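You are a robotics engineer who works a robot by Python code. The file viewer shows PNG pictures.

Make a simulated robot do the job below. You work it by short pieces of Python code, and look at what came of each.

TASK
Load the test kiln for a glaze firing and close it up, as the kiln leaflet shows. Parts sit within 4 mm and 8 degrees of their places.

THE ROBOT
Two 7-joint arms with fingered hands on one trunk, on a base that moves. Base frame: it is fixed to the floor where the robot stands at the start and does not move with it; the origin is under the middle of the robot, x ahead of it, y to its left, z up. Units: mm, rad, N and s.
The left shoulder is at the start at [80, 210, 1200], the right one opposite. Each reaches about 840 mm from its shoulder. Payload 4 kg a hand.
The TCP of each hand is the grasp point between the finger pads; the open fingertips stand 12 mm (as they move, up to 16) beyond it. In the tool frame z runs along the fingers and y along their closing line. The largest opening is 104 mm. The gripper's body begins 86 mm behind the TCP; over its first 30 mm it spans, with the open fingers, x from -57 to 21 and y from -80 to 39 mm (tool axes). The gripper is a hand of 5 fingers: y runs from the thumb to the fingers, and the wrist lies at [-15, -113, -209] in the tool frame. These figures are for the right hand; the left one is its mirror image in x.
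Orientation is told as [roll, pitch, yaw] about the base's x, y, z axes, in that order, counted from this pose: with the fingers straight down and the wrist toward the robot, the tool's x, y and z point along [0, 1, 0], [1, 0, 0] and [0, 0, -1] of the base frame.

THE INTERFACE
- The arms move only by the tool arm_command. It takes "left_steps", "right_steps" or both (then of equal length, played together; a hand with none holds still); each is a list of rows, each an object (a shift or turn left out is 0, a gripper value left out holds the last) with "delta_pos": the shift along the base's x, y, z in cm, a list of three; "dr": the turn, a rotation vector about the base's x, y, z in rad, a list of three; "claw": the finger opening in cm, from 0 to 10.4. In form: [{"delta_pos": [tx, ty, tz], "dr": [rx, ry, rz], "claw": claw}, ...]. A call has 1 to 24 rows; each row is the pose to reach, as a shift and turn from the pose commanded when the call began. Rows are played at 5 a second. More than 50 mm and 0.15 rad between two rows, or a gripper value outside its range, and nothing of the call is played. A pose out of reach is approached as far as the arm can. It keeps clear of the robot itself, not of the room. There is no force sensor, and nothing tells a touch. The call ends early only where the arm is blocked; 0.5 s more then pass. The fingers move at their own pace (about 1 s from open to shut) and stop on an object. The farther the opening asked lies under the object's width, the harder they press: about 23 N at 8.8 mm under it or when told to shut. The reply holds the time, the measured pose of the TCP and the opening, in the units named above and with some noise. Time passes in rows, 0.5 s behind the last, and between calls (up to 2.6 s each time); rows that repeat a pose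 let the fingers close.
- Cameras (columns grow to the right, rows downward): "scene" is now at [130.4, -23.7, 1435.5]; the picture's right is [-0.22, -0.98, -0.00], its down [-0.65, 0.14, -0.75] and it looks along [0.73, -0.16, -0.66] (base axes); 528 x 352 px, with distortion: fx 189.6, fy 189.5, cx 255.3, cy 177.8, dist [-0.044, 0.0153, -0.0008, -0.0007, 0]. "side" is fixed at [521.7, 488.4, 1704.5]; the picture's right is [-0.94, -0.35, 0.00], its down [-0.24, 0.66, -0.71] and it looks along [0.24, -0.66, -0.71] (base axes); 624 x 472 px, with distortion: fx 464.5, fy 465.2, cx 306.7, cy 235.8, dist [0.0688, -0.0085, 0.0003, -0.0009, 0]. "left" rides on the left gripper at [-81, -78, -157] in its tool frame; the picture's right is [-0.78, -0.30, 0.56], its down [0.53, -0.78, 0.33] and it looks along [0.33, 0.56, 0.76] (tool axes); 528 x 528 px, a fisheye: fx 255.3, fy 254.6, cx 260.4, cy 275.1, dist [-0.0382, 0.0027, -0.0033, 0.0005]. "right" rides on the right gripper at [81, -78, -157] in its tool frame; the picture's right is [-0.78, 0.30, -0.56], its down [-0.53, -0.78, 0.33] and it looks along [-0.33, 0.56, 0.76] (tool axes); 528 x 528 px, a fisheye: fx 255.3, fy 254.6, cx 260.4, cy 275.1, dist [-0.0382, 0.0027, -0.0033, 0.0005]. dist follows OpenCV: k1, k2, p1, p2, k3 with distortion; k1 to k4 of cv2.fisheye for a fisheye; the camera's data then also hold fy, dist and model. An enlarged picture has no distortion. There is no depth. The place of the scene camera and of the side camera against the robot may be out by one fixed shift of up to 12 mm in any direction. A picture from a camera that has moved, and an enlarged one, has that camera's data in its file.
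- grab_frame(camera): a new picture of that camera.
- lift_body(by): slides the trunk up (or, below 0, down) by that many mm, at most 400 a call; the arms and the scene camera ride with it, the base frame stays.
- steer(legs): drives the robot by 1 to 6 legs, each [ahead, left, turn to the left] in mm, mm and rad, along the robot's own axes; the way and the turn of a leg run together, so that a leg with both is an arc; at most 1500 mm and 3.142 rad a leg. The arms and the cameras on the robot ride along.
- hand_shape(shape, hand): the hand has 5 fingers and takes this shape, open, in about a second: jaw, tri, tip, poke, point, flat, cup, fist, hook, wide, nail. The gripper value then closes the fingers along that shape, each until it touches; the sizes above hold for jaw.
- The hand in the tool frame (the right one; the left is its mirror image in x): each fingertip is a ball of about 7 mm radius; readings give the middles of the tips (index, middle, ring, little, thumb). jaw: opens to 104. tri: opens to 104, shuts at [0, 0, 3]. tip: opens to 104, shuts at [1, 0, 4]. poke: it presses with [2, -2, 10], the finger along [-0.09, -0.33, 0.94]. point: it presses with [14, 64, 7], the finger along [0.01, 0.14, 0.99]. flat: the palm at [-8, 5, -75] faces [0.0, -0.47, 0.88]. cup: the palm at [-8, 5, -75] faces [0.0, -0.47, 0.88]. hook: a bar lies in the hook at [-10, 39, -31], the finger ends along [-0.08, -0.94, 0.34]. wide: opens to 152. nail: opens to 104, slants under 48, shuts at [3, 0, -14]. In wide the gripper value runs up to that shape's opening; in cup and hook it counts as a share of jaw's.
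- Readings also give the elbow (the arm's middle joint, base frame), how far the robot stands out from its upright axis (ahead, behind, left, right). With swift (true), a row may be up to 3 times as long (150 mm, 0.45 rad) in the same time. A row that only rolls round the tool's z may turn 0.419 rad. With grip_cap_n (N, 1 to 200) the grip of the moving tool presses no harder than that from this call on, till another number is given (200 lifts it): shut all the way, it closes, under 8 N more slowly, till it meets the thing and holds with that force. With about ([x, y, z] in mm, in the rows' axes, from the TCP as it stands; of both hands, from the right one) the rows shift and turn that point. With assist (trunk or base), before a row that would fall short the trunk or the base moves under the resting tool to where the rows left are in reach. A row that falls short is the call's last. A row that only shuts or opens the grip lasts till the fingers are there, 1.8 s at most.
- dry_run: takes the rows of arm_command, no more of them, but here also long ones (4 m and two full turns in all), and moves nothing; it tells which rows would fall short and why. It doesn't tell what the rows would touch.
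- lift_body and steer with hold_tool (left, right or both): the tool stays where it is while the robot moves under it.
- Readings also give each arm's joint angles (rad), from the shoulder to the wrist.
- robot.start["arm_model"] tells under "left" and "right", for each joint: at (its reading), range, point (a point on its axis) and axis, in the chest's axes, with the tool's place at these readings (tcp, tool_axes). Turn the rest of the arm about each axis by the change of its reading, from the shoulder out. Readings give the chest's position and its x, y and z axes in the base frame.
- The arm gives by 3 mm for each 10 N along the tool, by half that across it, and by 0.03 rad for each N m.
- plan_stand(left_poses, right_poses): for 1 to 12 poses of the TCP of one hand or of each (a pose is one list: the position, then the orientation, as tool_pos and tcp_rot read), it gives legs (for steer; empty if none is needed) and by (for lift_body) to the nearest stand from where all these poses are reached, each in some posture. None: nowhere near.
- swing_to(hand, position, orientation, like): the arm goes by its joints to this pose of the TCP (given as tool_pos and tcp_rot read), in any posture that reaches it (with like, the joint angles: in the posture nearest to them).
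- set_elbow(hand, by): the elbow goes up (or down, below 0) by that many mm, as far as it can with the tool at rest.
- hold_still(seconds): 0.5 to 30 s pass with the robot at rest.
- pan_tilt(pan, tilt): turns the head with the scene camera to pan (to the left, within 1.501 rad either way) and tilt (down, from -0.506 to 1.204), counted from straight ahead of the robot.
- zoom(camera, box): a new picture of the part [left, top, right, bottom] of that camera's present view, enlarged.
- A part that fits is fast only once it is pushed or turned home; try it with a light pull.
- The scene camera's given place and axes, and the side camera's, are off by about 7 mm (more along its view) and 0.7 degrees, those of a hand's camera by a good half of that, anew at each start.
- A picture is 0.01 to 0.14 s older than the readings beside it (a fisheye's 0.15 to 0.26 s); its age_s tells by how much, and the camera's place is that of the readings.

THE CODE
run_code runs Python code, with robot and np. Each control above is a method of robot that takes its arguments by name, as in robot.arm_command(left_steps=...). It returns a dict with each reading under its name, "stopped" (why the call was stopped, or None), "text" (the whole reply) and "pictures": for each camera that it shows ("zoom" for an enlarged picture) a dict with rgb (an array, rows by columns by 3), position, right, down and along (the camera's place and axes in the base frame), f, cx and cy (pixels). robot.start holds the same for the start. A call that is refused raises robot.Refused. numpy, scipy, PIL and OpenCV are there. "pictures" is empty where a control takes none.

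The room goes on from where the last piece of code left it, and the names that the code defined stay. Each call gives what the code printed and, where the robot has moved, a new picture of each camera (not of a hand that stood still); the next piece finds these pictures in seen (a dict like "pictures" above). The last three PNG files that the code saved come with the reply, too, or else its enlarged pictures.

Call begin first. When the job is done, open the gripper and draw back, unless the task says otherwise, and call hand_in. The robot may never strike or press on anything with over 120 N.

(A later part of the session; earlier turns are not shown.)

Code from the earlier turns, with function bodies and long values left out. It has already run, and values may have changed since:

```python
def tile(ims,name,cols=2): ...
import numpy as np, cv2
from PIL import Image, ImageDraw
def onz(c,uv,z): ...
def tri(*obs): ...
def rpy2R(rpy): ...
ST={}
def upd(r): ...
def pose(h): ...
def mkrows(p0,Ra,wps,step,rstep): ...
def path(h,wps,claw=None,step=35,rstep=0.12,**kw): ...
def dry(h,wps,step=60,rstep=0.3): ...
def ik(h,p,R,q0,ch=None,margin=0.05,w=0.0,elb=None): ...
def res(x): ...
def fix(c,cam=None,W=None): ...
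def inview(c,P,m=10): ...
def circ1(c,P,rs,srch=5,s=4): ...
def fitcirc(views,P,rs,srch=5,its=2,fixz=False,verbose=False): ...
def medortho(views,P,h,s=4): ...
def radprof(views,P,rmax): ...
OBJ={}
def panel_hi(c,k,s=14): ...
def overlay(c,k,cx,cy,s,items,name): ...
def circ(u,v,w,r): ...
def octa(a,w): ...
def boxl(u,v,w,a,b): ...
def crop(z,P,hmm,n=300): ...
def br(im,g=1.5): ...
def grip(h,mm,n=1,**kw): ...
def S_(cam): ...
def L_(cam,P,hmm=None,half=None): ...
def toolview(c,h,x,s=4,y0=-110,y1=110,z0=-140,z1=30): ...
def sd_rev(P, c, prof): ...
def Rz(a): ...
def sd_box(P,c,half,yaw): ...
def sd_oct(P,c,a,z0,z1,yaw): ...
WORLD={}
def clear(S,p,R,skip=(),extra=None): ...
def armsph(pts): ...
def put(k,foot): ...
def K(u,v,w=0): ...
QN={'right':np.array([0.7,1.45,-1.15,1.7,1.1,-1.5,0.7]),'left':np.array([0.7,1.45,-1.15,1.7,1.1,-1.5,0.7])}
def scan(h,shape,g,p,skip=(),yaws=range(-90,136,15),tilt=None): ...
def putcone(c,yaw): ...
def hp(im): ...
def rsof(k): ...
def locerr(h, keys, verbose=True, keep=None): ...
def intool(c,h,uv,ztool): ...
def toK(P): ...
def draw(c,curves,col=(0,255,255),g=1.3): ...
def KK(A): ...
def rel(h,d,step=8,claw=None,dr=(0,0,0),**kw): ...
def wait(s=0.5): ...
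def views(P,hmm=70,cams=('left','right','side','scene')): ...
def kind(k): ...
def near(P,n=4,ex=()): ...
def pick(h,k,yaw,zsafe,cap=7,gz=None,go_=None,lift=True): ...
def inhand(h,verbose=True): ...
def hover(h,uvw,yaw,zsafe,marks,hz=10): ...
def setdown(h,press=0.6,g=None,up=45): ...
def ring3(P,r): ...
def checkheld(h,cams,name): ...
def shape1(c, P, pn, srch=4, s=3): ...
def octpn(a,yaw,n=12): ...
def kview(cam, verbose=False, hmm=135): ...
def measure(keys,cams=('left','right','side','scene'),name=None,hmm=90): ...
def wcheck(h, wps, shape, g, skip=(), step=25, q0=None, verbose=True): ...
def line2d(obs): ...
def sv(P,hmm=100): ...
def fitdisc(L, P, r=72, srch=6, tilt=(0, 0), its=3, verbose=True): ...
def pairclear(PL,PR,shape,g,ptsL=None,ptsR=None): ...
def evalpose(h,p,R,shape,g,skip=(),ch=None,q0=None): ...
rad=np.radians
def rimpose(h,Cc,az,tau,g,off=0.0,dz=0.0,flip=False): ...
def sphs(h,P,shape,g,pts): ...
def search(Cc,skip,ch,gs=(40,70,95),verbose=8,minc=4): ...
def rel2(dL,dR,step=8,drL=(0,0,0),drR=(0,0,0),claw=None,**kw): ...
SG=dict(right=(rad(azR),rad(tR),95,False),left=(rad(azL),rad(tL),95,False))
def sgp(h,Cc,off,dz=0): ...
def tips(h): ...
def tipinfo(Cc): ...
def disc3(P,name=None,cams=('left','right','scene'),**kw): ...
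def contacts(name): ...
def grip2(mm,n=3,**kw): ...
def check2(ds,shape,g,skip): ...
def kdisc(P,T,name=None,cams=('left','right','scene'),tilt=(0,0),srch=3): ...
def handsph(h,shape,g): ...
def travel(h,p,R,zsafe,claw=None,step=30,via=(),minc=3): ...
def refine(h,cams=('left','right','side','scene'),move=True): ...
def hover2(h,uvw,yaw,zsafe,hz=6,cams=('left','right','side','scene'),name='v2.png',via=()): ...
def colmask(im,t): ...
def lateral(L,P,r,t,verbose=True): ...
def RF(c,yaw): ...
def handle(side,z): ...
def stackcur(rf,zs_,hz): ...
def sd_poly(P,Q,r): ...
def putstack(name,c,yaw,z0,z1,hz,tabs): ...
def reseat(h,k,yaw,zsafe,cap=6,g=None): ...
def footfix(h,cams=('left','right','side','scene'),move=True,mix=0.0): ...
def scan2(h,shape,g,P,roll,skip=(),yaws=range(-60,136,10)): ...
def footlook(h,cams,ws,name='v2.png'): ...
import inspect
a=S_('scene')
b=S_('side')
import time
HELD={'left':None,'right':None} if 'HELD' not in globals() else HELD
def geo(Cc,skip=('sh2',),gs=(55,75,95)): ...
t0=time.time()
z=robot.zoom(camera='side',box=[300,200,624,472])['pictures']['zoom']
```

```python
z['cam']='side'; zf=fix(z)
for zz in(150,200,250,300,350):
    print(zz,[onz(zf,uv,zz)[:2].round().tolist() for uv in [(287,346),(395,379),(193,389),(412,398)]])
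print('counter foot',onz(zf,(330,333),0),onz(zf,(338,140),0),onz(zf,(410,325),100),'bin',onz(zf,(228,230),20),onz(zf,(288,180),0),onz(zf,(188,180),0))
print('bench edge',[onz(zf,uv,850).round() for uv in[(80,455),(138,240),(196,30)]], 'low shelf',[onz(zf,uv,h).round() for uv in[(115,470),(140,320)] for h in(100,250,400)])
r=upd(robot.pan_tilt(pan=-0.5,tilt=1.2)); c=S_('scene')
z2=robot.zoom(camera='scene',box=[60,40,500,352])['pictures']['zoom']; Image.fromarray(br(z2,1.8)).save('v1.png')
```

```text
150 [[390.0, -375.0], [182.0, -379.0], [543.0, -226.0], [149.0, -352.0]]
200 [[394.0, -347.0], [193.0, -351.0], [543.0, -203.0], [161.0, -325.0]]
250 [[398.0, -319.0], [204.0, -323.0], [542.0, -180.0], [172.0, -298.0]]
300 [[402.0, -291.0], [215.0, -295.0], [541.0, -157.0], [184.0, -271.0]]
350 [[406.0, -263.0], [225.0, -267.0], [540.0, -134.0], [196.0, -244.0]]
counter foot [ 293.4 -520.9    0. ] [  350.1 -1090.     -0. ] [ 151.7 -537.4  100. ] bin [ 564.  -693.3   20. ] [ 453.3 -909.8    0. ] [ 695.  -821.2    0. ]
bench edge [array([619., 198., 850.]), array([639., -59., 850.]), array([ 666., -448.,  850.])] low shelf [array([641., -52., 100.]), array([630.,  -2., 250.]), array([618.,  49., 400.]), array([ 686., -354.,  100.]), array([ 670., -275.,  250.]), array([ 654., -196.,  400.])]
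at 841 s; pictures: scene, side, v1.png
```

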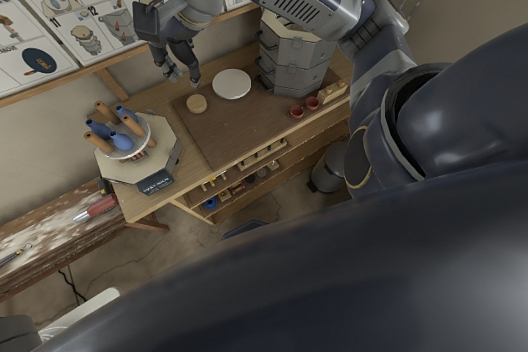

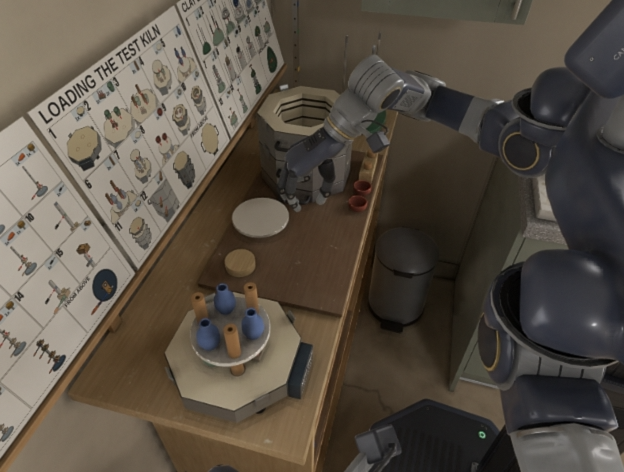

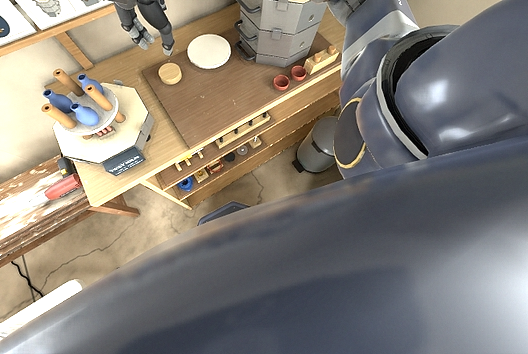

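```python
upd(robot.pan_tilt(pan=-0.3,tilt=0.75))
import dis,io
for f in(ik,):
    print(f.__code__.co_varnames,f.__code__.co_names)
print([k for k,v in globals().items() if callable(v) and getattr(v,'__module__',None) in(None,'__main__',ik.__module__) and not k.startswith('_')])
s=io.StringIO(); dis.dis(ik,file=s,depth=0); print(s.getvalue()[:2500])
print(QN)
for h in('left','right'):
    S=handsph(h,'tip',95); print(h,len(S)); 
print(np.round(handsph('right','tip',95)).astype(int).tolist())
```

```text
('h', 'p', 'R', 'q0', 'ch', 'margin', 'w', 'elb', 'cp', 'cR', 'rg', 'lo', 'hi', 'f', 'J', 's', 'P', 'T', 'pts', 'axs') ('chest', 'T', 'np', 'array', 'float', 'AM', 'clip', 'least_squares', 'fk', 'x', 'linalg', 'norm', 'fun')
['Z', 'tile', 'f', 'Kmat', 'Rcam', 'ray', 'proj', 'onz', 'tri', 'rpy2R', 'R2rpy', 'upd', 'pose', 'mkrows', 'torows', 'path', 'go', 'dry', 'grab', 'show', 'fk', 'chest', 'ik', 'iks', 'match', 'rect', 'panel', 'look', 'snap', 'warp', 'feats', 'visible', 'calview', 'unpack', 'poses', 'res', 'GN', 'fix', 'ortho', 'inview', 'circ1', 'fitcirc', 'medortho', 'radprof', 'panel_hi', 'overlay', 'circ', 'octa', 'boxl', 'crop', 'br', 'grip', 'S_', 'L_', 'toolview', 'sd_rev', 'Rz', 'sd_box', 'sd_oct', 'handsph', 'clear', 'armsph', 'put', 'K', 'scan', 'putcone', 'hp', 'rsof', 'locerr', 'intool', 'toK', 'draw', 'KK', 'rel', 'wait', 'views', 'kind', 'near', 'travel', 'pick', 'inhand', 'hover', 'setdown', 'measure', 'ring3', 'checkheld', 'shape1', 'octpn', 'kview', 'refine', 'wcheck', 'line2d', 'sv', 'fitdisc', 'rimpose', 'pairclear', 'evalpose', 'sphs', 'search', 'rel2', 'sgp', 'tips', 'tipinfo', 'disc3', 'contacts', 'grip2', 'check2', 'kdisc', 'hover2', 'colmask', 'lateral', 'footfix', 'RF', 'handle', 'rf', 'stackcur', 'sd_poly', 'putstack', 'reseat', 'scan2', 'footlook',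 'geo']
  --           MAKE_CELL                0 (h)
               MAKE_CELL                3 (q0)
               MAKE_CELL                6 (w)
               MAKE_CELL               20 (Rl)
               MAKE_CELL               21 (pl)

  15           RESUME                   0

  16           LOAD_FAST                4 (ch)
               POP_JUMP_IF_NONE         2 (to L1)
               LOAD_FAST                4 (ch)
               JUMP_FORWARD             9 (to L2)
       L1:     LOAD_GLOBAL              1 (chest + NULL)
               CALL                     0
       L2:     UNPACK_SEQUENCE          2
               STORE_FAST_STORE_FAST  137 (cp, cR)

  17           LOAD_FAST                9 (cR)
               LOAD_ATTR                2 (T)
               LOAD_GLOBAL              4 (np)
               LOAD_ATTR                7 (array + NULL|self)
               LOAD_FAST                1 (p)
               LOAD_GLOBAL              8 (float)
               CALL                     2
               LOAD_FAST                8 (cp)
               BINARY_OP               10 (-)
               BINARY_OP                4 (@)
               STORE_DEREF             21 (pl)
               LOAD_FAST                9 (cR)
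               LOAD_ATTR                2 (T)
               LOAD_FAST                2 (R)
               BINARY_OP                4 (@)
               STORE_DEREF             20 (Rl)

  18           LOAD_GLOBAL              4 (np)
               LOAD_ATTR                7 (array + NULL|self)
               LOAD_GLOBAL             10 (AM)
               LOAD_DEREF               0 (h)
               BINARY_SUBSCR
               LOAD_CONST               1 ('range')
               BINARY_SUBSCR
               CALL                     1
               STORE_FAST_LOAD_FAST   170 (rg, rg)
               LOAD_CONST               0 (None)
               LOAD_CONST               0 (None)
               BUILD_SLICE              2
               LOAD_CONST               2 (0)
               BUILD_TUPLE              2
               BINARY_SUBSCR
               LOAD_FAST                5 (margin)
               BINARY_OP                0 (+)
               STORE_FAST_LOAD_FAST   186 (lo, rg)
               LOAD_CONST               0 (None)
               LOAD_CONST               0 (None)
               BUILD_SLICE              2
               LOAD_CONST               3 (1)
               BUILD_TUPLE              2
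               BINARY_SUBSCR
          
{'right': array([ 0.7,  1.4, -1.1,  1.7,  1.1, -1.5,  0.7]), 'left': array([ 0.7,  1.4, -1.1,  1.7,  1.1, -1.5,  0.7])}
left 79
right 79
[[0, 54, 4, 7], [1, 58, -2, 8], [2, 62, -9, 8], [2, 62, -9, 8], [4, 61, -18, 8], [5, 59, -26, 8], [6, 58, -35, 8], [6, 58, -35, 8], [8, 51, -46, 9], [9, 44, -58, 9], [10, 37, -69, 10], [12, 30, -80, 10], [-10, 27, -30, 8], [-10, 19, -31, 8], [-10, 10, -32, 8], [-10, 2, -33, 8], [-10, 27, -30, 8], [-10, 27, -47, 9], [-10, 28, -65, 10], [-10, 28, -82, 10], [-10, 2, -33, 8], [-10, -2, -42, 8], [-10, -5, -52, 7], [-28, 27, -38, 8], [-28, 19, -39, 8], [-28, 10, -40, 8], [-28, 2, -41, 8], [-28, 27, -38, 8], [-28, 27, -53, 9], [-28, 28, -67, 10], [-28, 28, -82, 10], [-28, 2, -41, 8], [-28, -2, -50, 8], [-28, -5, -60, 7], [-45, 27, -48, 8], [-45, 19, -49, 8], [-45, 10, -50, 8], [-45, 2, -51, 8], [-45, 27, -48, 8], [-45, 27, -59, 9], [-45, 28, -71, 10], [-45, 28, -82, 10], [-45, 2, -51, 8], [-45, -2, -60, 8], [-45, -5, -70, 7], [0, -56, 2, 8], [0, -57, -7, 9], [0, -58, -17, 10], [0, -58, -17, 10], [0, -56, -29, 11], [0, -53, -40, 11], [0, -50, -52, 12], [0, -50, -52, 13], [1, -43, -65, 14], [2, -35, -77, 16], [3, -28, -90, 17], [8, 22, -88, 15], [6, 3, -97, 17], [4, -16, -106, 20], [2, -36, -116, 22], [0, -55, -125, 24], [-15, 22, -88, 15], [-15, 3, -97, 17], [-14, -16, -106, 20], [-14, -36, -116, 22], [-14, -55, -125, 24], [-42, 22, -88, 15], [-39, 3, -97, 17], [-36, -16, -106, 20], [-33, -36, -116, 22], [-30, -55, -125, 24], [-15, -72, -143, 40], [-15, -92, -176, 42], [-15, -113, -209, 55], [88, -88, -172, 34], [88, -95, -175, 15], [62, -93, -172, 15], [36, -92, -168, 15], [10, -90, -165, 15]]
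at 845 s; pictures: scene, side
```

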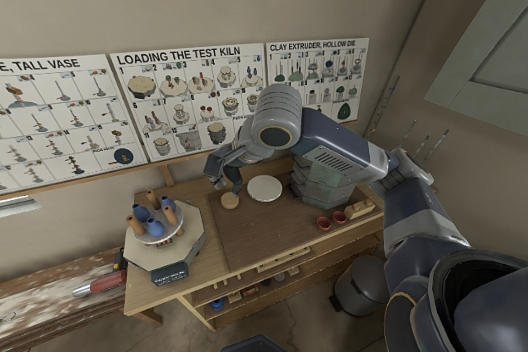

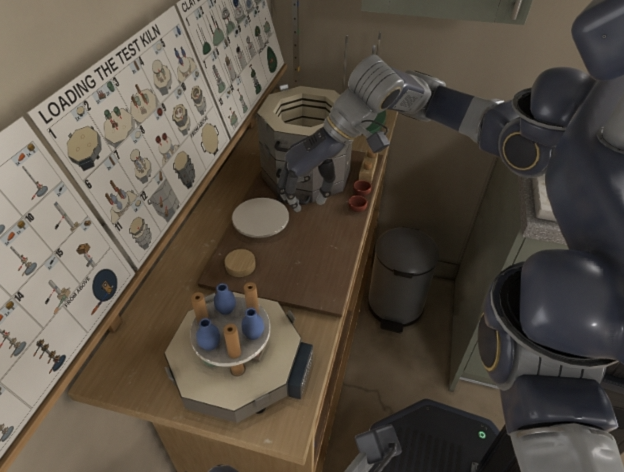

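```python
def CH(x,y,hd,z=1240): return (np.array([x,y,z]),Rz(hd))
def table(h,Cc,ch,azs,taus,g=95,flip=False,skip=('sh2',)):
    S=handsph(h,'tip',104 if g>90 else g+9); print(h,'flip',flip,'g',g,'taus',taus)
    for az in azs:
        row=[]
        for tau in taus:
            P=rimpose(h,Cc,rad(az),rad(tau),g,-1,-2,flip); c=min(clear(S,P[0]+[0,0,dz],P[1],skip) for dz in(0,20))
            if c[0]<0: row.append('      --        '); continue
            c2,e,mg,q,pts=evalpose(h,*P,'tip',g,skip,ch); c=min(c,c2)
            row.append(f'{c[0]:4.0f}{c[1][-5:]:5s}'+(f' E{e:4.0f} ' if e>1 else f'{mg:4.1f}/{q[3]:.1f}'[:7]))
        print(f'{az:5d}',' |'.join(row))
Cc=np.array([932.5,-308,888.])
for ch in (CH(345,-195,-0.2),CH(345,-195,-0.5)):
    print('chest',ch[0],ch[1][0])
    table('left',Cc,ch,range(-10,61,10),(-20,-10,0,10,20))
    table('right',Cc,ch,range(-200,-139,10),(0,15,30,45,60),flip=True)
    table('right',Cc,ch,range(-180,-129,10),(15,30,45,55,65))
```

```text
chest [ 345 -195 1240] [1.  0.2 0. ]
left flip False g 95 taus (-20, -10, 0, 10, 20)
  -10       --         |      --         |      --         |      --         |      --        
    0    2l2    0.8/0. |      --         |      --         |      --         |      --        
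   10    3l2    0.9/1. |      --         |      --         |      --         |      --        
   20   11l2    1.0/1. |   4l2    0.9/0. |      --         |      --         |      --        
   30    9l2    1.0/1. |   6l2    1.0/1. |  -1l2    0.8/0. |      --         |      --        
   40   19l2    1.0/1. |  10l2    1.0/1. |  -1l2    1.0/1. | -12l2    0.9/0. |      --        
   50   23l2    1.0/1. |  12l2    1.0/1. |   2l2    1.1/1. | -10l2    1.0/1. | -19l2    0.9/0.
   60   26l2    0.9/1. |  14l2    1.0/1. |   3l2    1.1/1. |  -8l2    1.1/1. | -28l2    1.1/1.
right flip True g 95 taus (0, 15, 30, 45, 60)
 -200       --         |   1t_t11 1.1/1. |  28puck1 0.8/1. |  28puck1 0.7/1. |  14bench 0.5/1.
 -190       --         |      --         |  16t_t11 0.9/1. |  29bench 0.6/1. |  14bench 0.6/1.
 -180       --         |      --         |      --         |  17t_t11 0.5/1. |  14bench 0.6/1.
 -170       --         |      --         |      --         |      --         |      --        
 -160       --         |      --         |      --         |      --         |      --        
 -150       --         |      --         |      --         |      --         |      --        
 -140       --         |      --         |      --         |      --         |      --        
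right flip False g 95 taus (15, 30, 45, 55, 65)
 -180   19t_h0L 0.1/1. |  18t_h0L 0.1/1. |  18t_h0L 0.3/1. |  17t_h0L 0.2/1. |   8bench 0.1/1.
 -170   11t_h0L 0.2/1. |  10t_h0L 0.2/1. |   9t_h0L 0.4/1. |   8t_h0L 0.3/1. |   7t_h0L 0.1/1.
 -160    4t_h0L 0.3/1. |   4t_h0L 0.4/1. |   3t_h0L 0.6/1. |   2t_h0L 0.4/1. |   1t_h0L 0.2/1.
 -150       --         |      --         |      --         |      --         |      --        
 -140       --         |      --         |      --         |      --         |      --        
 -130       --         |      --         |      --         |      --         |      --        
chest [ 345 -195 1240] [0.9 0.5 0. ]
left flip False g 95 taus (-20, -10, 0, 10, 20)
  -10       --         |      --         |      --         |      --         |      --        
    0  -19l2    1.1/1. |      --         |      --         |      --         |      --        
   10   -9l2    1.0/1. |      --         |      --         |      --         |      --        
   20  -24l2    1.0/1. | -20l2    1.0/1. |      --         |      --         |      --        
   30   10l2    0.9/1. | -20l2    1.0/1. | -23l2    1.0/1. |      --         |      --        
   40  -17l2    1.0/1. | -13l2    1.0/1. | -28l2    1.0/1. | -37l2    1.0/1. |      --        
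   50   10l2    0.9/1. | -13l2    1.0/1. | -30l2    1.0/1. | -31l2    0.9/1. | -35l2    0.9/1.
   60   11l2    0.8/1. | -10l2    0.8/1. | -15l2    0.9/1. | -22l2    0.9/1. | -37l2    0.8/1.
right flip True g 95 taus (0, 15, 30, 45, 60)
 -200       --         |   6_body 0.9/1. |  28puck1 1.0/1. |  28puck1 0.8/1. |  14bench 0.7/1.
 -190       --         |      --         |  16t_t11 1.1/1. |  29bench 0.5/1. |  14bench 0.8/1.
 -180       --         |      --         |      --         |  17t_t11 1.2/1. |  14bench 0.7/1.
 -170       --         |      --         |      --         |      --         |      --        
 -160       --         |      --         |      --         |      --         |      --        
 -150       --         |      --         |      --         |      --         |      --        
 -140       --         |      --         |      --         |      --         |      --        
right flip False g 95 taus (15, 30, 45, 55, 65)
 -180   19t_h0L 0.3/0. |  18t_h0L 0.3/0. |  18t_h0L 0.3/1. |  17t_h0L 0.3/1. |   8bench 0.1/1.
 -170   11t_h0L 0.4/0. |  10t_h0L 0.4/1. |   9t_h0L 0.4/1. |   8t_h0L 0.4/1. |   7t_h0L 0.2/1.
 -160    4t_h0L 0.4/0. |   4t_h0L 0.5/1. |   3t_h0L 0.5/1. |   2t_h0L 0.4/1. |   1t_h0L 0.2/1.
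 -150       --         |      --         |      --         |      --         |      --        
 -140       --         |      --         |      --         |      --         |      --        
 -130       --         |      --         |      --         |      --         |      --
at 845 s; pictures: none, as the robot has not moved
```

```python
def cands(h,Cc,azs,taus,gs,ch,minc=6,skip=('sh2',)):
    L=[]
    for g in gs:
        S=handsph(h,'tip',min(104,g+14)); S2=handsph(h,'tip',g)
        for az in azs:
            for tau in taus:
                P=rimpose(h,Cc,rad(az),rad(tau),g,-1,-2); c=min(clear(S,P[0]+[0,0,dz],P[1],skip) for dz in(0,15))
                if c[0]<minc: continue
                c2,e,mg,q,pts=evalpose(h,*P,'tip',g,skip,ch)
                if e>1 or mg<0.25 or q[3]<0.6: continue
                A=armsph(pts); ca=clear(S2[:1],P[0],P[1],skip+('bench','puck1','puck2','st_h0L'),A)
                Sw=np.c_[S2[:,:3]@P[1].T+P[0],S2[:,3]]; Sw=np.vstack([Sw[S2[:,2]<-80],A])
                L.append((c,az,tau,g,mg,round(q[3],2),c2,Sw))
    return L
def pairs(LR,LL,maxoff=20):
    out=[]
    for a in LR:
        for b in LL:
            o=abs(b[1]-a[1]-180)
            if o>maxoff: continue
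            A,B=a[-1],b[-1]; d=(np.linalg.norm(A[:,None,:3]-B[None,:,:3],axis=2)-A[:,None,3]-B[None,:,3]).min()
            out.append((round(min(a[0][0],b[0][0],a[6][0],b[6][0],d*0.8)-0.1*o+0.03*(a[3]+b[3]-190),1),a[:7],b[:7],round(d)))
    out.sort(key=lambda o:-o[0]); return out
t0=time.time()
for ch in(CH(335,-180,0.0,1300),):
  for sh in[(0,0),(0,22),(-9,20),(-16,15)]:
    Cc=np.array([932.5+sh[0],-308+sh[1],888.])
    LR=cands('right',Cc,range(-175,-124,5),(25,32,40,48,55),(70,95),ch,4); LL=cands('left',Cc,range(25,71,5),(-15,-8,0,8,15),(70,95),ch,4)
    print(sh,len(LR),len(LL),time.time()-t0)
    for x in pairs(LR,LL)[:5]: print('  ',x)
```

```text
(0, 0) 35 45 12.480183839797974
   (0.3, ((6.5, 'st_h0L'), -160, 55, 70, 0.66, 1.53, (11.7, 'st_h0L')), ((25.1, 'ledge'), 40, -15, 95, 0.59, 0.62, (28.6, 'bench')), 4)
   (-8.7, ((7.5, 'st_h0L'), -160, 48, 70, 0.79, 1.55, (12.6, 'st_h0L')), ((25.1, 'ledge'), 40, -15, 95, 0.59, 0.62, (28.6, 'bench')), -7)
   (-13.1, ((7.9, 'st_h1L'), -160, 40, 70, 0.75, 1.55, (13.5, 'st_h0L')), ((25.1, 'ledge'), 40, -15, 95, 0.59, 0.62, (28.6, 'bench')), -13)
   (-23.2, ((7.8, 'st_h1L'), -160, 32, 70, 0.6, 1.53, (14.3, 'st_h0L')), ((25.1, 'ledge'), 40, -15, 95, 0.59, 0.62, (28.6, 'bench')), -26)
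   (-39.9, ((8.4, 'st_h1L'), -160, 25, 70, 0.47, 1.48, (14.9, 'st_h0L')), ((25.1, 'ledge'), 40, -15, 95, 0.59, 0.62, (28.6, 'bench')), -46)
(0, 22) 64 54 27.053646564483643
   (12.2, ((12.9, 'st_h1L'), -150, 55, 70, 0.91, 1.55, (17.9, 'st_h1L')), ((16.1, 'puck1'), 30, -15, 95, 0.57, 0.6, (20.5, 'puck1')), 21)
   (11.6, ((20.2, 'bench'), -155, 55, 70, 0.73, 1.53, (19.7, 'puck2')), ((16.9, 'ledge'), 35, -15, 70, 0.58, 0.62, (26.6, 'puck1')), 18)
   (10.9, ((12.9, 'st_h1L'), -150, 55, 70, 0.91, 1.55, (17.9, 'st_h1L')), ((16.9, 'ledge'), 35, -15, 70, 0.58, 0.62, (26.6, 'puck1')), 23)
   (10.4, ((12.9, 'st_h1L'), -150, 55, 70, 0.91, 1.55, (17.9, 'st_h1L')), ((15.5, 'puck1'), 40, -15, 70, 0.63, 0.67, (21.7, 'puck1')), 18)
   (10.1, ((20.2, 'bench'), -155, 55, 70, 0.73, 1.53, (19.7, 'puck2')), ((16.1, 'puck1'), 30, -15, 95, 0.57, 0.6, (20.5, 'puck1')), 14)
(-9, 20) 65 64 42.88966679573059
   (16.7, ((19.8, 'st_h0L'), -155, 55, 70, 0.77, 1.56, (20.2, 'bench')), ((20.3, 'ledge'), 30, -15, 70, 0.58, 0.62, (28.6, 'bench')), 23)
   (15.9, ((19.8, 'st_h0L'), -155, 55, 70, 0.77, 1.56, (20.2, 'bench')), ((18.3, 'puck1'), 25, -15, 95, 0.57, 0.6, (22.5, 'puck1')), 21)
   (12.2, ((12.9, 'st_h1L'), -150, 55, 70, 0.49, 1.58, (20.2, 'bench')), ((13.5, 'puck1'), 30, -15, 95, 0.63, 0.66, (17.9, 'puck1')), 21)
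   (11.7, ((12.9, 'st_h1L'), -150, 55, 70, 0.49, 1.58, (20.2, 'bench')), ((18.3, 'puck1'), 25, -15, 95, 0.57, 0.6, (22.5, 'puck1')), 29)
   (11.6, ((20.2, 'bench'), -160, 55, 70, 0.59, 1.53, (20.2, 'bench')), ((20.3, 'ledge'), 30, -15, 70, 0.58, 0.62, (28.6, 'bench')), 18)
(-16, 15) 64 66 57.63684964179993
   (16.1, ((20.0, 'st_h0L'), -160, 55, 70, 0.62, 1.55, (20.2, 'bench')), ((19.1, 'puck1'), 35, -8, 70, 0.58, 0.61, (23.9, 'puck2')), 26)
   (15.2, ((15.9, 'st_h0L'), -155, 55, 70, 0.82, 1.58, (20.2, 'bench')), ((19.8, 'puck1'), 25, -15, 95, 0.61, 0.64, (18.3, 'puck2')), 21)
   (13.9, ((20.2, 'bench'), -165, 55, 70, 0.47, 1.51, (20.2, 'bench')), ((19.1, 'puck1'), 35, -8, 70, 0.58, 0.61, (23.9, 'puck2')), 22)
   (13.9, ((15.9, 'st_h0L'), -155, 55, 70, 0.82, 1.58, (20.2, 'bench')), ((23.7, 'puck1'), 30, -15, 70, 0.62, 0.65, (21.7, 'puck2')), 23)
   (13.4, ((15.9, 'st_h0L'), -155, 55, 70, 0.82, 1.58, (20.2, 'bench')), ((19.1, 'puck1'), 35, -8, 70, 0.58, 0.61, (23.9, 'puck2')), 32)
at 845 s; pictures: none, as the robot has not moved
```

```python
upd(robot.hand_shape(shape='tip',hand='right')); grip('right',22,3,grip_cap_n=200); wait()
print(ST['right_fingertips'],ST['right_finger_gap'])
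P2=np.array([932.5,-308.]); P1=np.array([919.,-158.3]); U=np.r_[(P1-P2)/np.linalg.norm(P1-P2),0]
def presspose(Cc,s,tau,dz,yaw=0.09):
    R=rpy2R([rad(tau),0,yaw]); F=np.array(ST['right_fingertips']); m=(F[0]+F[4])/2
    return np.array(Cc)+U*s+[0,0,7.2+dz]-R@m,R
S=handsph('right','tip',22)
for yaw in(0.09,-0.2):
  for tau in(0,-10,-15,-20,-25):
    P=presspose([932.5,-308,892],-34,tau,0,yaw); c,e,mg,q,pts=evalpose('right',*P,'tip',22,('sh2','puck2','bench'))
    print(yaw,tau,c,e,mg,np.round(q,2),pts[3].round())
```

```text
[[0.6, 17.9, 3.8], [-8.7, -3.0, -47.0], [-25.2, -7.0, -55.2], [-35.9, -8.1, -62.5], [-0.5, -18.8, 2.5]] 20.6
0.09 0 (-5.6, 'st_h2L') 0.0 1.04 [ 0.8  1.1 -1.3  1.2  0.8 -1.   0.3] [ 548. -484. 1094.]
0.09 -10 (19.0, 'st_h1L') 0.0 1.01 [ 0.7  1.1 -1.5  1.2  0.7 -1.   0.5] [ 565. -487. 1120.]
0.09 -15 (23.2, 'st_h1L') 0.0 0.96 [ 0.7  1.1 -1.5  1.2  0.6 -1.1  0.5] [ 570. -479. 1115.]
0.09 -20 (27.7, 'st_h1L') 0.0 0.94 [ 0.7  1.2 -1.6  1.2  0.6 -1.1  0.6] [ 583. -479. 1138.]
0.09 -25 (32.6, 'st_h1L') 0.0 0.9 [ 0.6  1.2 -1.6  1.2  0.5 -1.1  0.7] [ 592. -472. 1143.]
-0.2 0 (3.7, 'st_h1L') 0.0 0.95 [ 0.7  1.1 -1.4  1.2  0.6 -1.1  0.8] [ 561. -484. 1110.]
-0.2 -10 (12.6, 'st_h1L') 0.0 0.86 [ 0.6  1.2 -1.5  1.2  0.6 -1.1  0.9] [ 585. -472. 1129.]
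-0.2 -15 (18.2, 'st_h1L') 0.0 0.81 [ 0.6  1.2 -1.5  1.2  0.6 -1.2  0.9] [ 596. -463. 1137.]
-0.2 -20 (24.0, 'st_h1L') 0.0 0.76 [ 0.5  1.2 -1.6  1.1  0.5 -1.2  0.9] [ 607. -453. 1144.]
-0.2 -25 (30.0, 'st_h1L') 0.0 0.71 [ 0.5  1.2 -1.6  1.1  0.5 -1.3  0.9] [ 618. -441. 1149.]
at 850 s; pictures: scene, right, side
```

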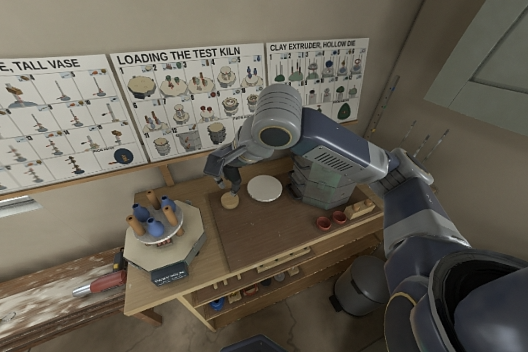

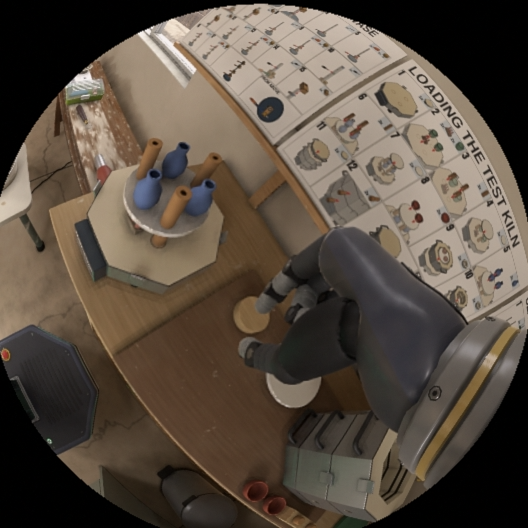

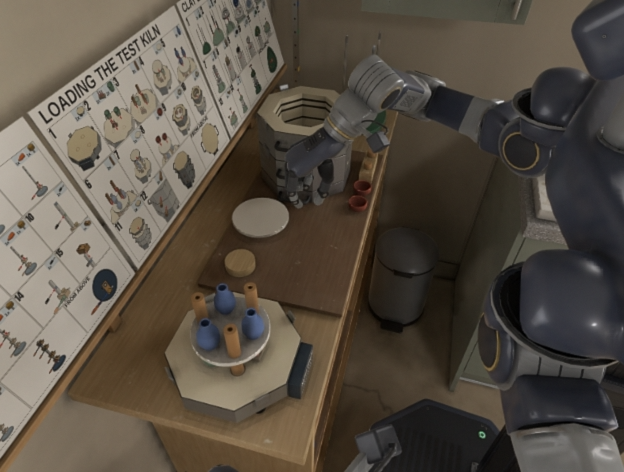

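```python
C2=np.array([932.5,-308,892.]); P,R=presspose(C2,-32,-15,20)
wp=[(np.array([850,-230,1060.]),R),(P+[0,20,40],R),(P,R)]
print(dry('right',wp)); c=wcheck('right',wp,'tip',22,step=12)
if c>8:
    path('right',wp,step=25); wait(); print(pose('right')[0]-P, tips('right'),ST['right_elbow'])
    x=disc3(C2,'v1.png',cams=('right','side','scene'))
```

```text
every row is in reach
right fingertips at the last pose, as now bent (base frame): [[954.0, -337.0, 919.0], [932.0, -335.0, 970.0], [930.0, -349.0, 982.0], [930.0, -358.0, 992.0], [917.0, -341.0, 920.0]]
clearance (19.4, 'sh2', [936.0, -339.0, 922.0]) joint margin 0.43 q [0.7, 1.21, -1.53, 1.27, 0.66, -1.06, 0.56] elbow [ 577. -488. 1142.]
[0.9 0.5 0. ] [[ 954.5 -337.3  918.4]
 [ 918.1 -341.5  920.1]] [578.5, -493.1, 1140.3]
disc [ 931.8 -307.6  892. ] slopes [-0.003, -0.003] inliers 281 of 335
at 857 s; pictures: scene, right, side, v1.png
```

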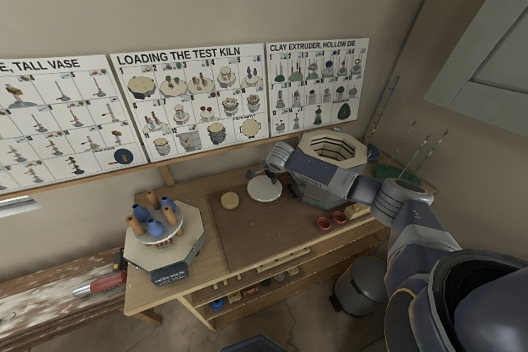

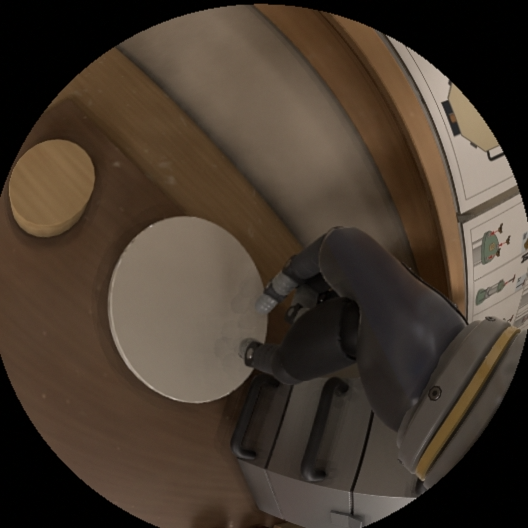

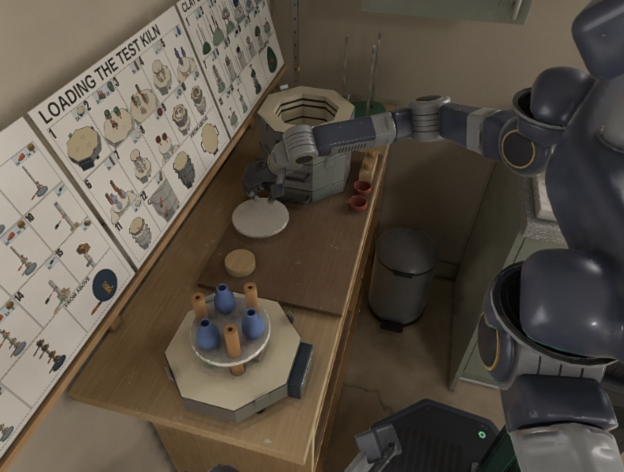

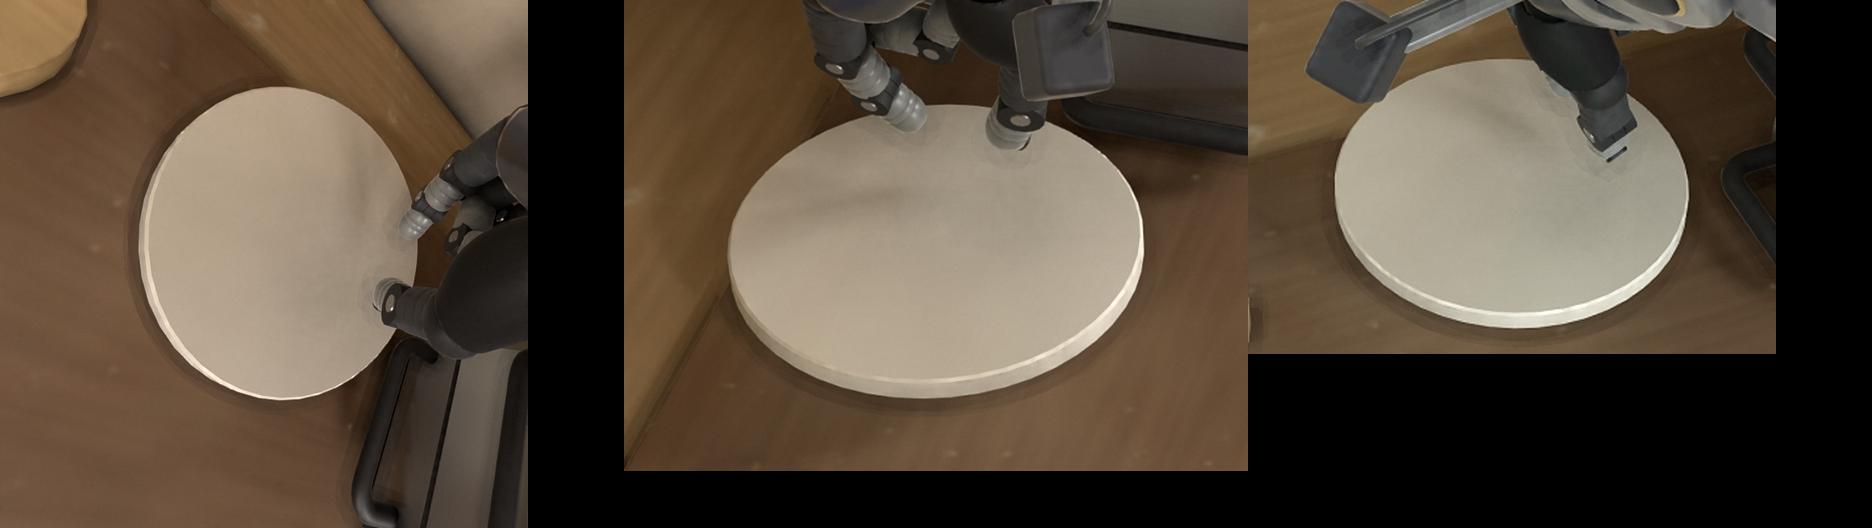

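```python
rel('right',[-1,0,-17],step=5); wait(); z0=pose('right')[0][2]; print(pose('right')[0],tips('right')[:,2],np.array(ST['right_fingertips'])[[0,4]].tolist())
for i in range(4):
    rel('right',[0,0,-1.5]); wait(); print(i,'cmd',round(z0-1.5*(i+1),1),pose('right')[0],tips('right')[:,2],np.array(ST['right_fingertips'])[[0,4]].tolist(),ST['right_tcp_rot'])
rel('right',U*18,step=2); wait(); print(pose('right')[0],tips('right'))
x=disc3(C2+U*14,'v1.png',cams=('right','side','scene'),srch=9)
```

```text
[ 934.  -338.5  906.3] [902.4 904.1] [[0.6, 17.9, 3.8], [-0.5, -18.8, 2.5]]
0 cmd 904.8 [ 933.9 -338.2  905.9] [902.5 903.6] [[0.7, 17.8, 3.3], [-0.5, -18.8, 2.5]] [-0.257, 0.001, 0.094]
1 cmd 903.3 [ 935.  -337.5  904.9] [901.5 902.2] [[0.7, 17.8, 3.3], [-0.3, -19.6, 2.9]] [-0.258, 0.0, 0.095]
2 cmd 901.8 [ 934.6 -338.5  905.8] [902.4 903.1] [[0.7, 17.8, 3.3], [-0.3, -19.6, 2.9]] [-0.259, 0.002, 0.095]
3 cmd 900.3 [ 934.7 -338.4  905.9] [902.5 903.1] [[-0.3, 16.6, 3.7], [-0.3, -19.6, 2.9]] [-0.261, -0.005, 0.098]
[ 935.3 -321.2  904.7] [[ 953.6 -320.7  900.6]
 [ 917.4 -324.9  901.4]]
disc [ 932.3 -307.2  891.6] slopes [0.003, 0.001] inliers 282 of 312
at 868 s; pictures: scene, right, side, v1.png
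```

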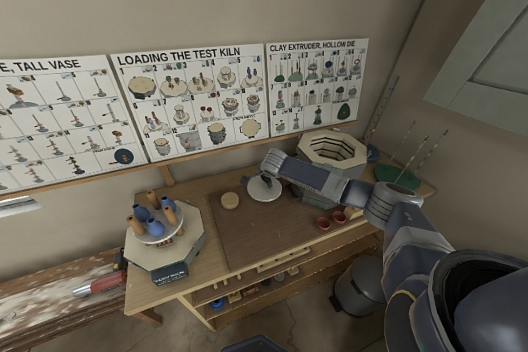

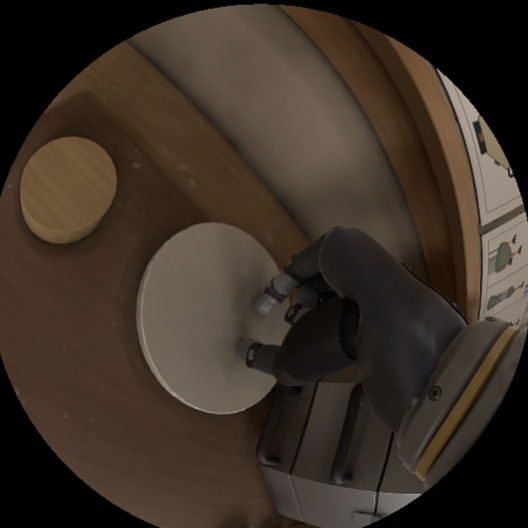

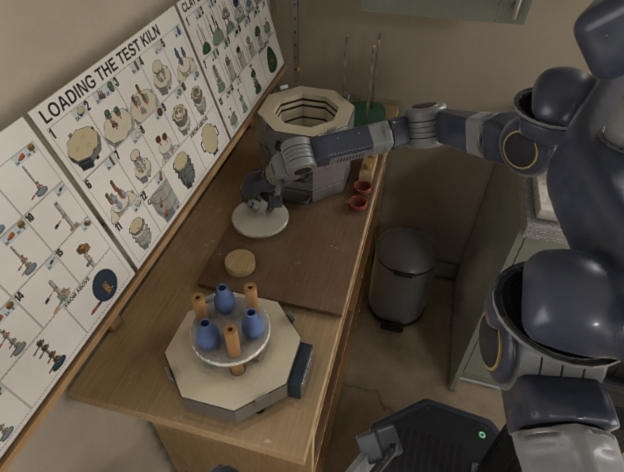

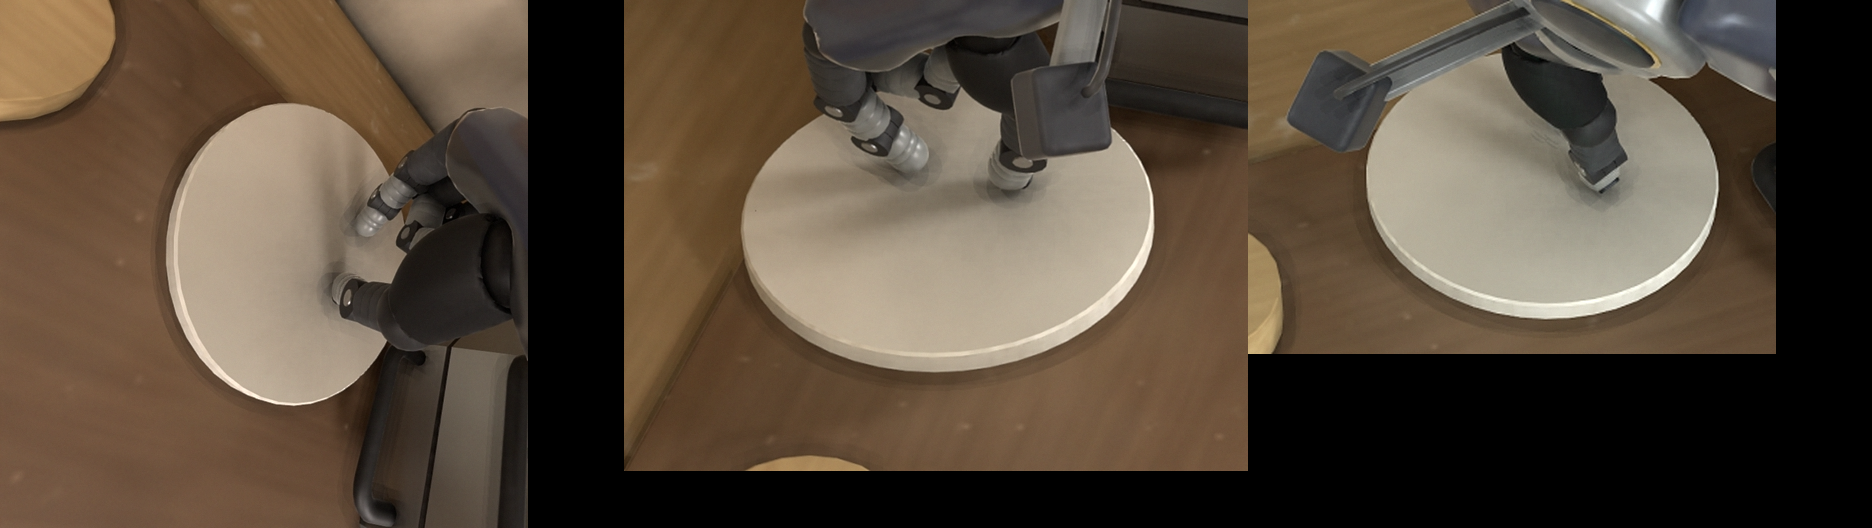

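```python
rel('right',[0,0,25],step=6); wait(); print(pose('right')[0])
C2=np.array([932.3,-307.6,892.]); azU=np.arctan2(-U[1],-U[0])
for g in(95,104):
  for az in(-85,-92):
    for tau in(-15,-20,-25,-30):
        P=rimpose('right',C2,rad(az),rad(tau),g,3,1); c,e,mg,q,pts=evalpose('right',*P,'tip',g,('sh2','bench'))
        print(g,az,tau,c,min(clear(handsph('right','tip',g),P[0]+[0,0,dz],P[1],('sh2','bench')) for dz in(0,10,20)),e,mg)
def table(h,Cc,ch,azs,taus,g=95,flip=False,skip=('sh2',)):
    S=handsph(h,'tip',104 if g>90 else g+9); print(h,'flip',flip,'g',g,'taus',taus)
    for az in azs:
        row=[]
        for tau in taus:
            P=rimpose(h,Cc,rad(az),rad(tau),g,-1,-2,flip); c=min(clear(S,P[0]+[0,0,dz],P[1],skip) for dz in(0,20))
            if c[0]<0: row.append('        --         '); continue
            c2,e,mg,q,pts=evalpose(h,*P,'tip',g,skip,ch,q0=np.array(ST['right_joint angles'])); c=min(c,c2)
            row.append(f'{c[0]:4.0f} {c[1][-5:]:5s}'+(f' E{e:5.0f}  ' if e>1 else f' {mg:4.1f}/{q[3]:.1f}'))
        print(f'{az:5d}',' |'.join(row))
for d in(95,150):
    Cc=C2+U*d-[0,0,4]; print(d,Cc)
    table('right',Cc,None,range(-120,-84,10),(10,20,28,35)); table('left',Cc,None,range(60,96,10),(10,16,22,30))
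```

```text
[ 933.2 -320.4  924.3]
95 -85 -15 (6.8, 'st_h1L') (1.5, 'st_h2L') 0.0 1.0
95 -85 -20 (9.3, 'st_h1L') (9.3, 'st_h1L') 0.0 0.98
95 -85 -25 (13.1, 'st_h1L') (13.1, 'st_h1L') 0.0 0.92
95 -85 -30 (17.4, 'st_h1L') (17.4, 'st_h1L') 0.0 0.89
95 -92 -15 (-2.9, 'st_h1L') (-2.9, 'st_h1L') 0.0 0.94
95 -92 -20 (1.7, 'st_h1L') (1.7, 'st_h1L') 0.0 0.86
95 -92 -25 (6.6, 'st_h1L') (6.6, 'st_h1L') 0.0 0.85
95 -92 -30 (11.5, 'st_h1L') (11.5, 'st_h1L') 0.0 0.8
104 -85 -15 (8.7, 'st_h1L') (6.1, 'st_h2L') 0.0 1.0
104 -85 -20 (12.0, 'st_h1L') (12.0, 'st_h1L') 0.0 0.98
104 -85 -25 (16.3, 'st_h1L') (16.3, 'st_h1L') 0.0 0.9
104 -85 -30 (20.7, 'st_h1L') (20.7, 'st_h1L') 0.0 0.89
104 -92 -15 (0.7, 'st_h1L') (0.7, 'st_h1L') 0.0 0.93
104 -92 -20 (5.3, 'st_h1L') (5.3, 'st_h1L') 0.0 0.86
104 -92 -25 (10.2, 'st_h1L') (10.2, 'st_h1L') 0.0 0.84
104 -92 -30 (15.3, 'st_h1L') (15.3, 'st_h1L') 0.0 0.79
95 [ 923.8 -213.   888. ]
right flip False g 95 taus (10, 20, 28, 35)
 -120         --          |        --          |        --          |        --         
 -110         --          |        --          |        --          |        --         
 -100    6 puck2  1.0/1.3 |   6 puck2  1.0/1.3 |   6 puck2  1.0/1.3 |   6 puck2  0.9/1.3
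  -90   20 puck2  1.1/1.3 |  10 t_h2L  1.1/1.2 |        --          |        --         
left flip False g 95 taus (10, 16, 22, 30)
   60         --          |        --          |        --          |        --         
   70         --          |        --          |        --          |        --         
   80   -1 puck1  0.8/0.9 |  -7 l2     0.9/0.9 | -21 l2     0.9/0.9 |        --         
   90    8 puck1  0.9/0.9 |   0 l2     0.9/1.0 | -13 l2     1.0/1.0 | -37 l2     1.0/1.0
150 [ 918.8 -158.2  888. ]
right flip False g 95 taus (10, 20, 28, 35)
 -120   29 bench  0.7/1.4 |  28 puck2  0.8/1.5 |  27 puck2  0.9/1.5 |  22 puck2  1.0/1.6
 -110   29 bench  0.8/1.4 |  27 puck2  1.0/1.5 |  18 puck2  1.1/1.5 |  10 puck2  1.0/1.5
 -100   29 bench  0.9/1.4 |  26 puck2  1.1/1.4 |  17 puck2  1.1/1.4 |  10 puck2  1.0/1.3
  -90   29 bench  1.1/1.3 |  26 puck2  1.2/1.3 |  17 puck2  1.1/1.2 |   8 t_h2L  1.1/1.2
left flip False g 95 taus (10, 16, 22, 30)
   60   -4 l2     0.7/0.8 |  -7 v3     0.7/0.7 |        --          |        --         
   70  -10 l2     0.9/0.9 | -15 l2     0.9/0.9 |        --          |        --         
   80  -11 l2     1.0/1.0 | -18 l2     1.0/1.0 |        --          |        --         
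   90   -8 l2     1.0/1.1 | -18 l2     1.1/1.1 |        --          |        --
at 872 s; pictures: scene, right, side
```

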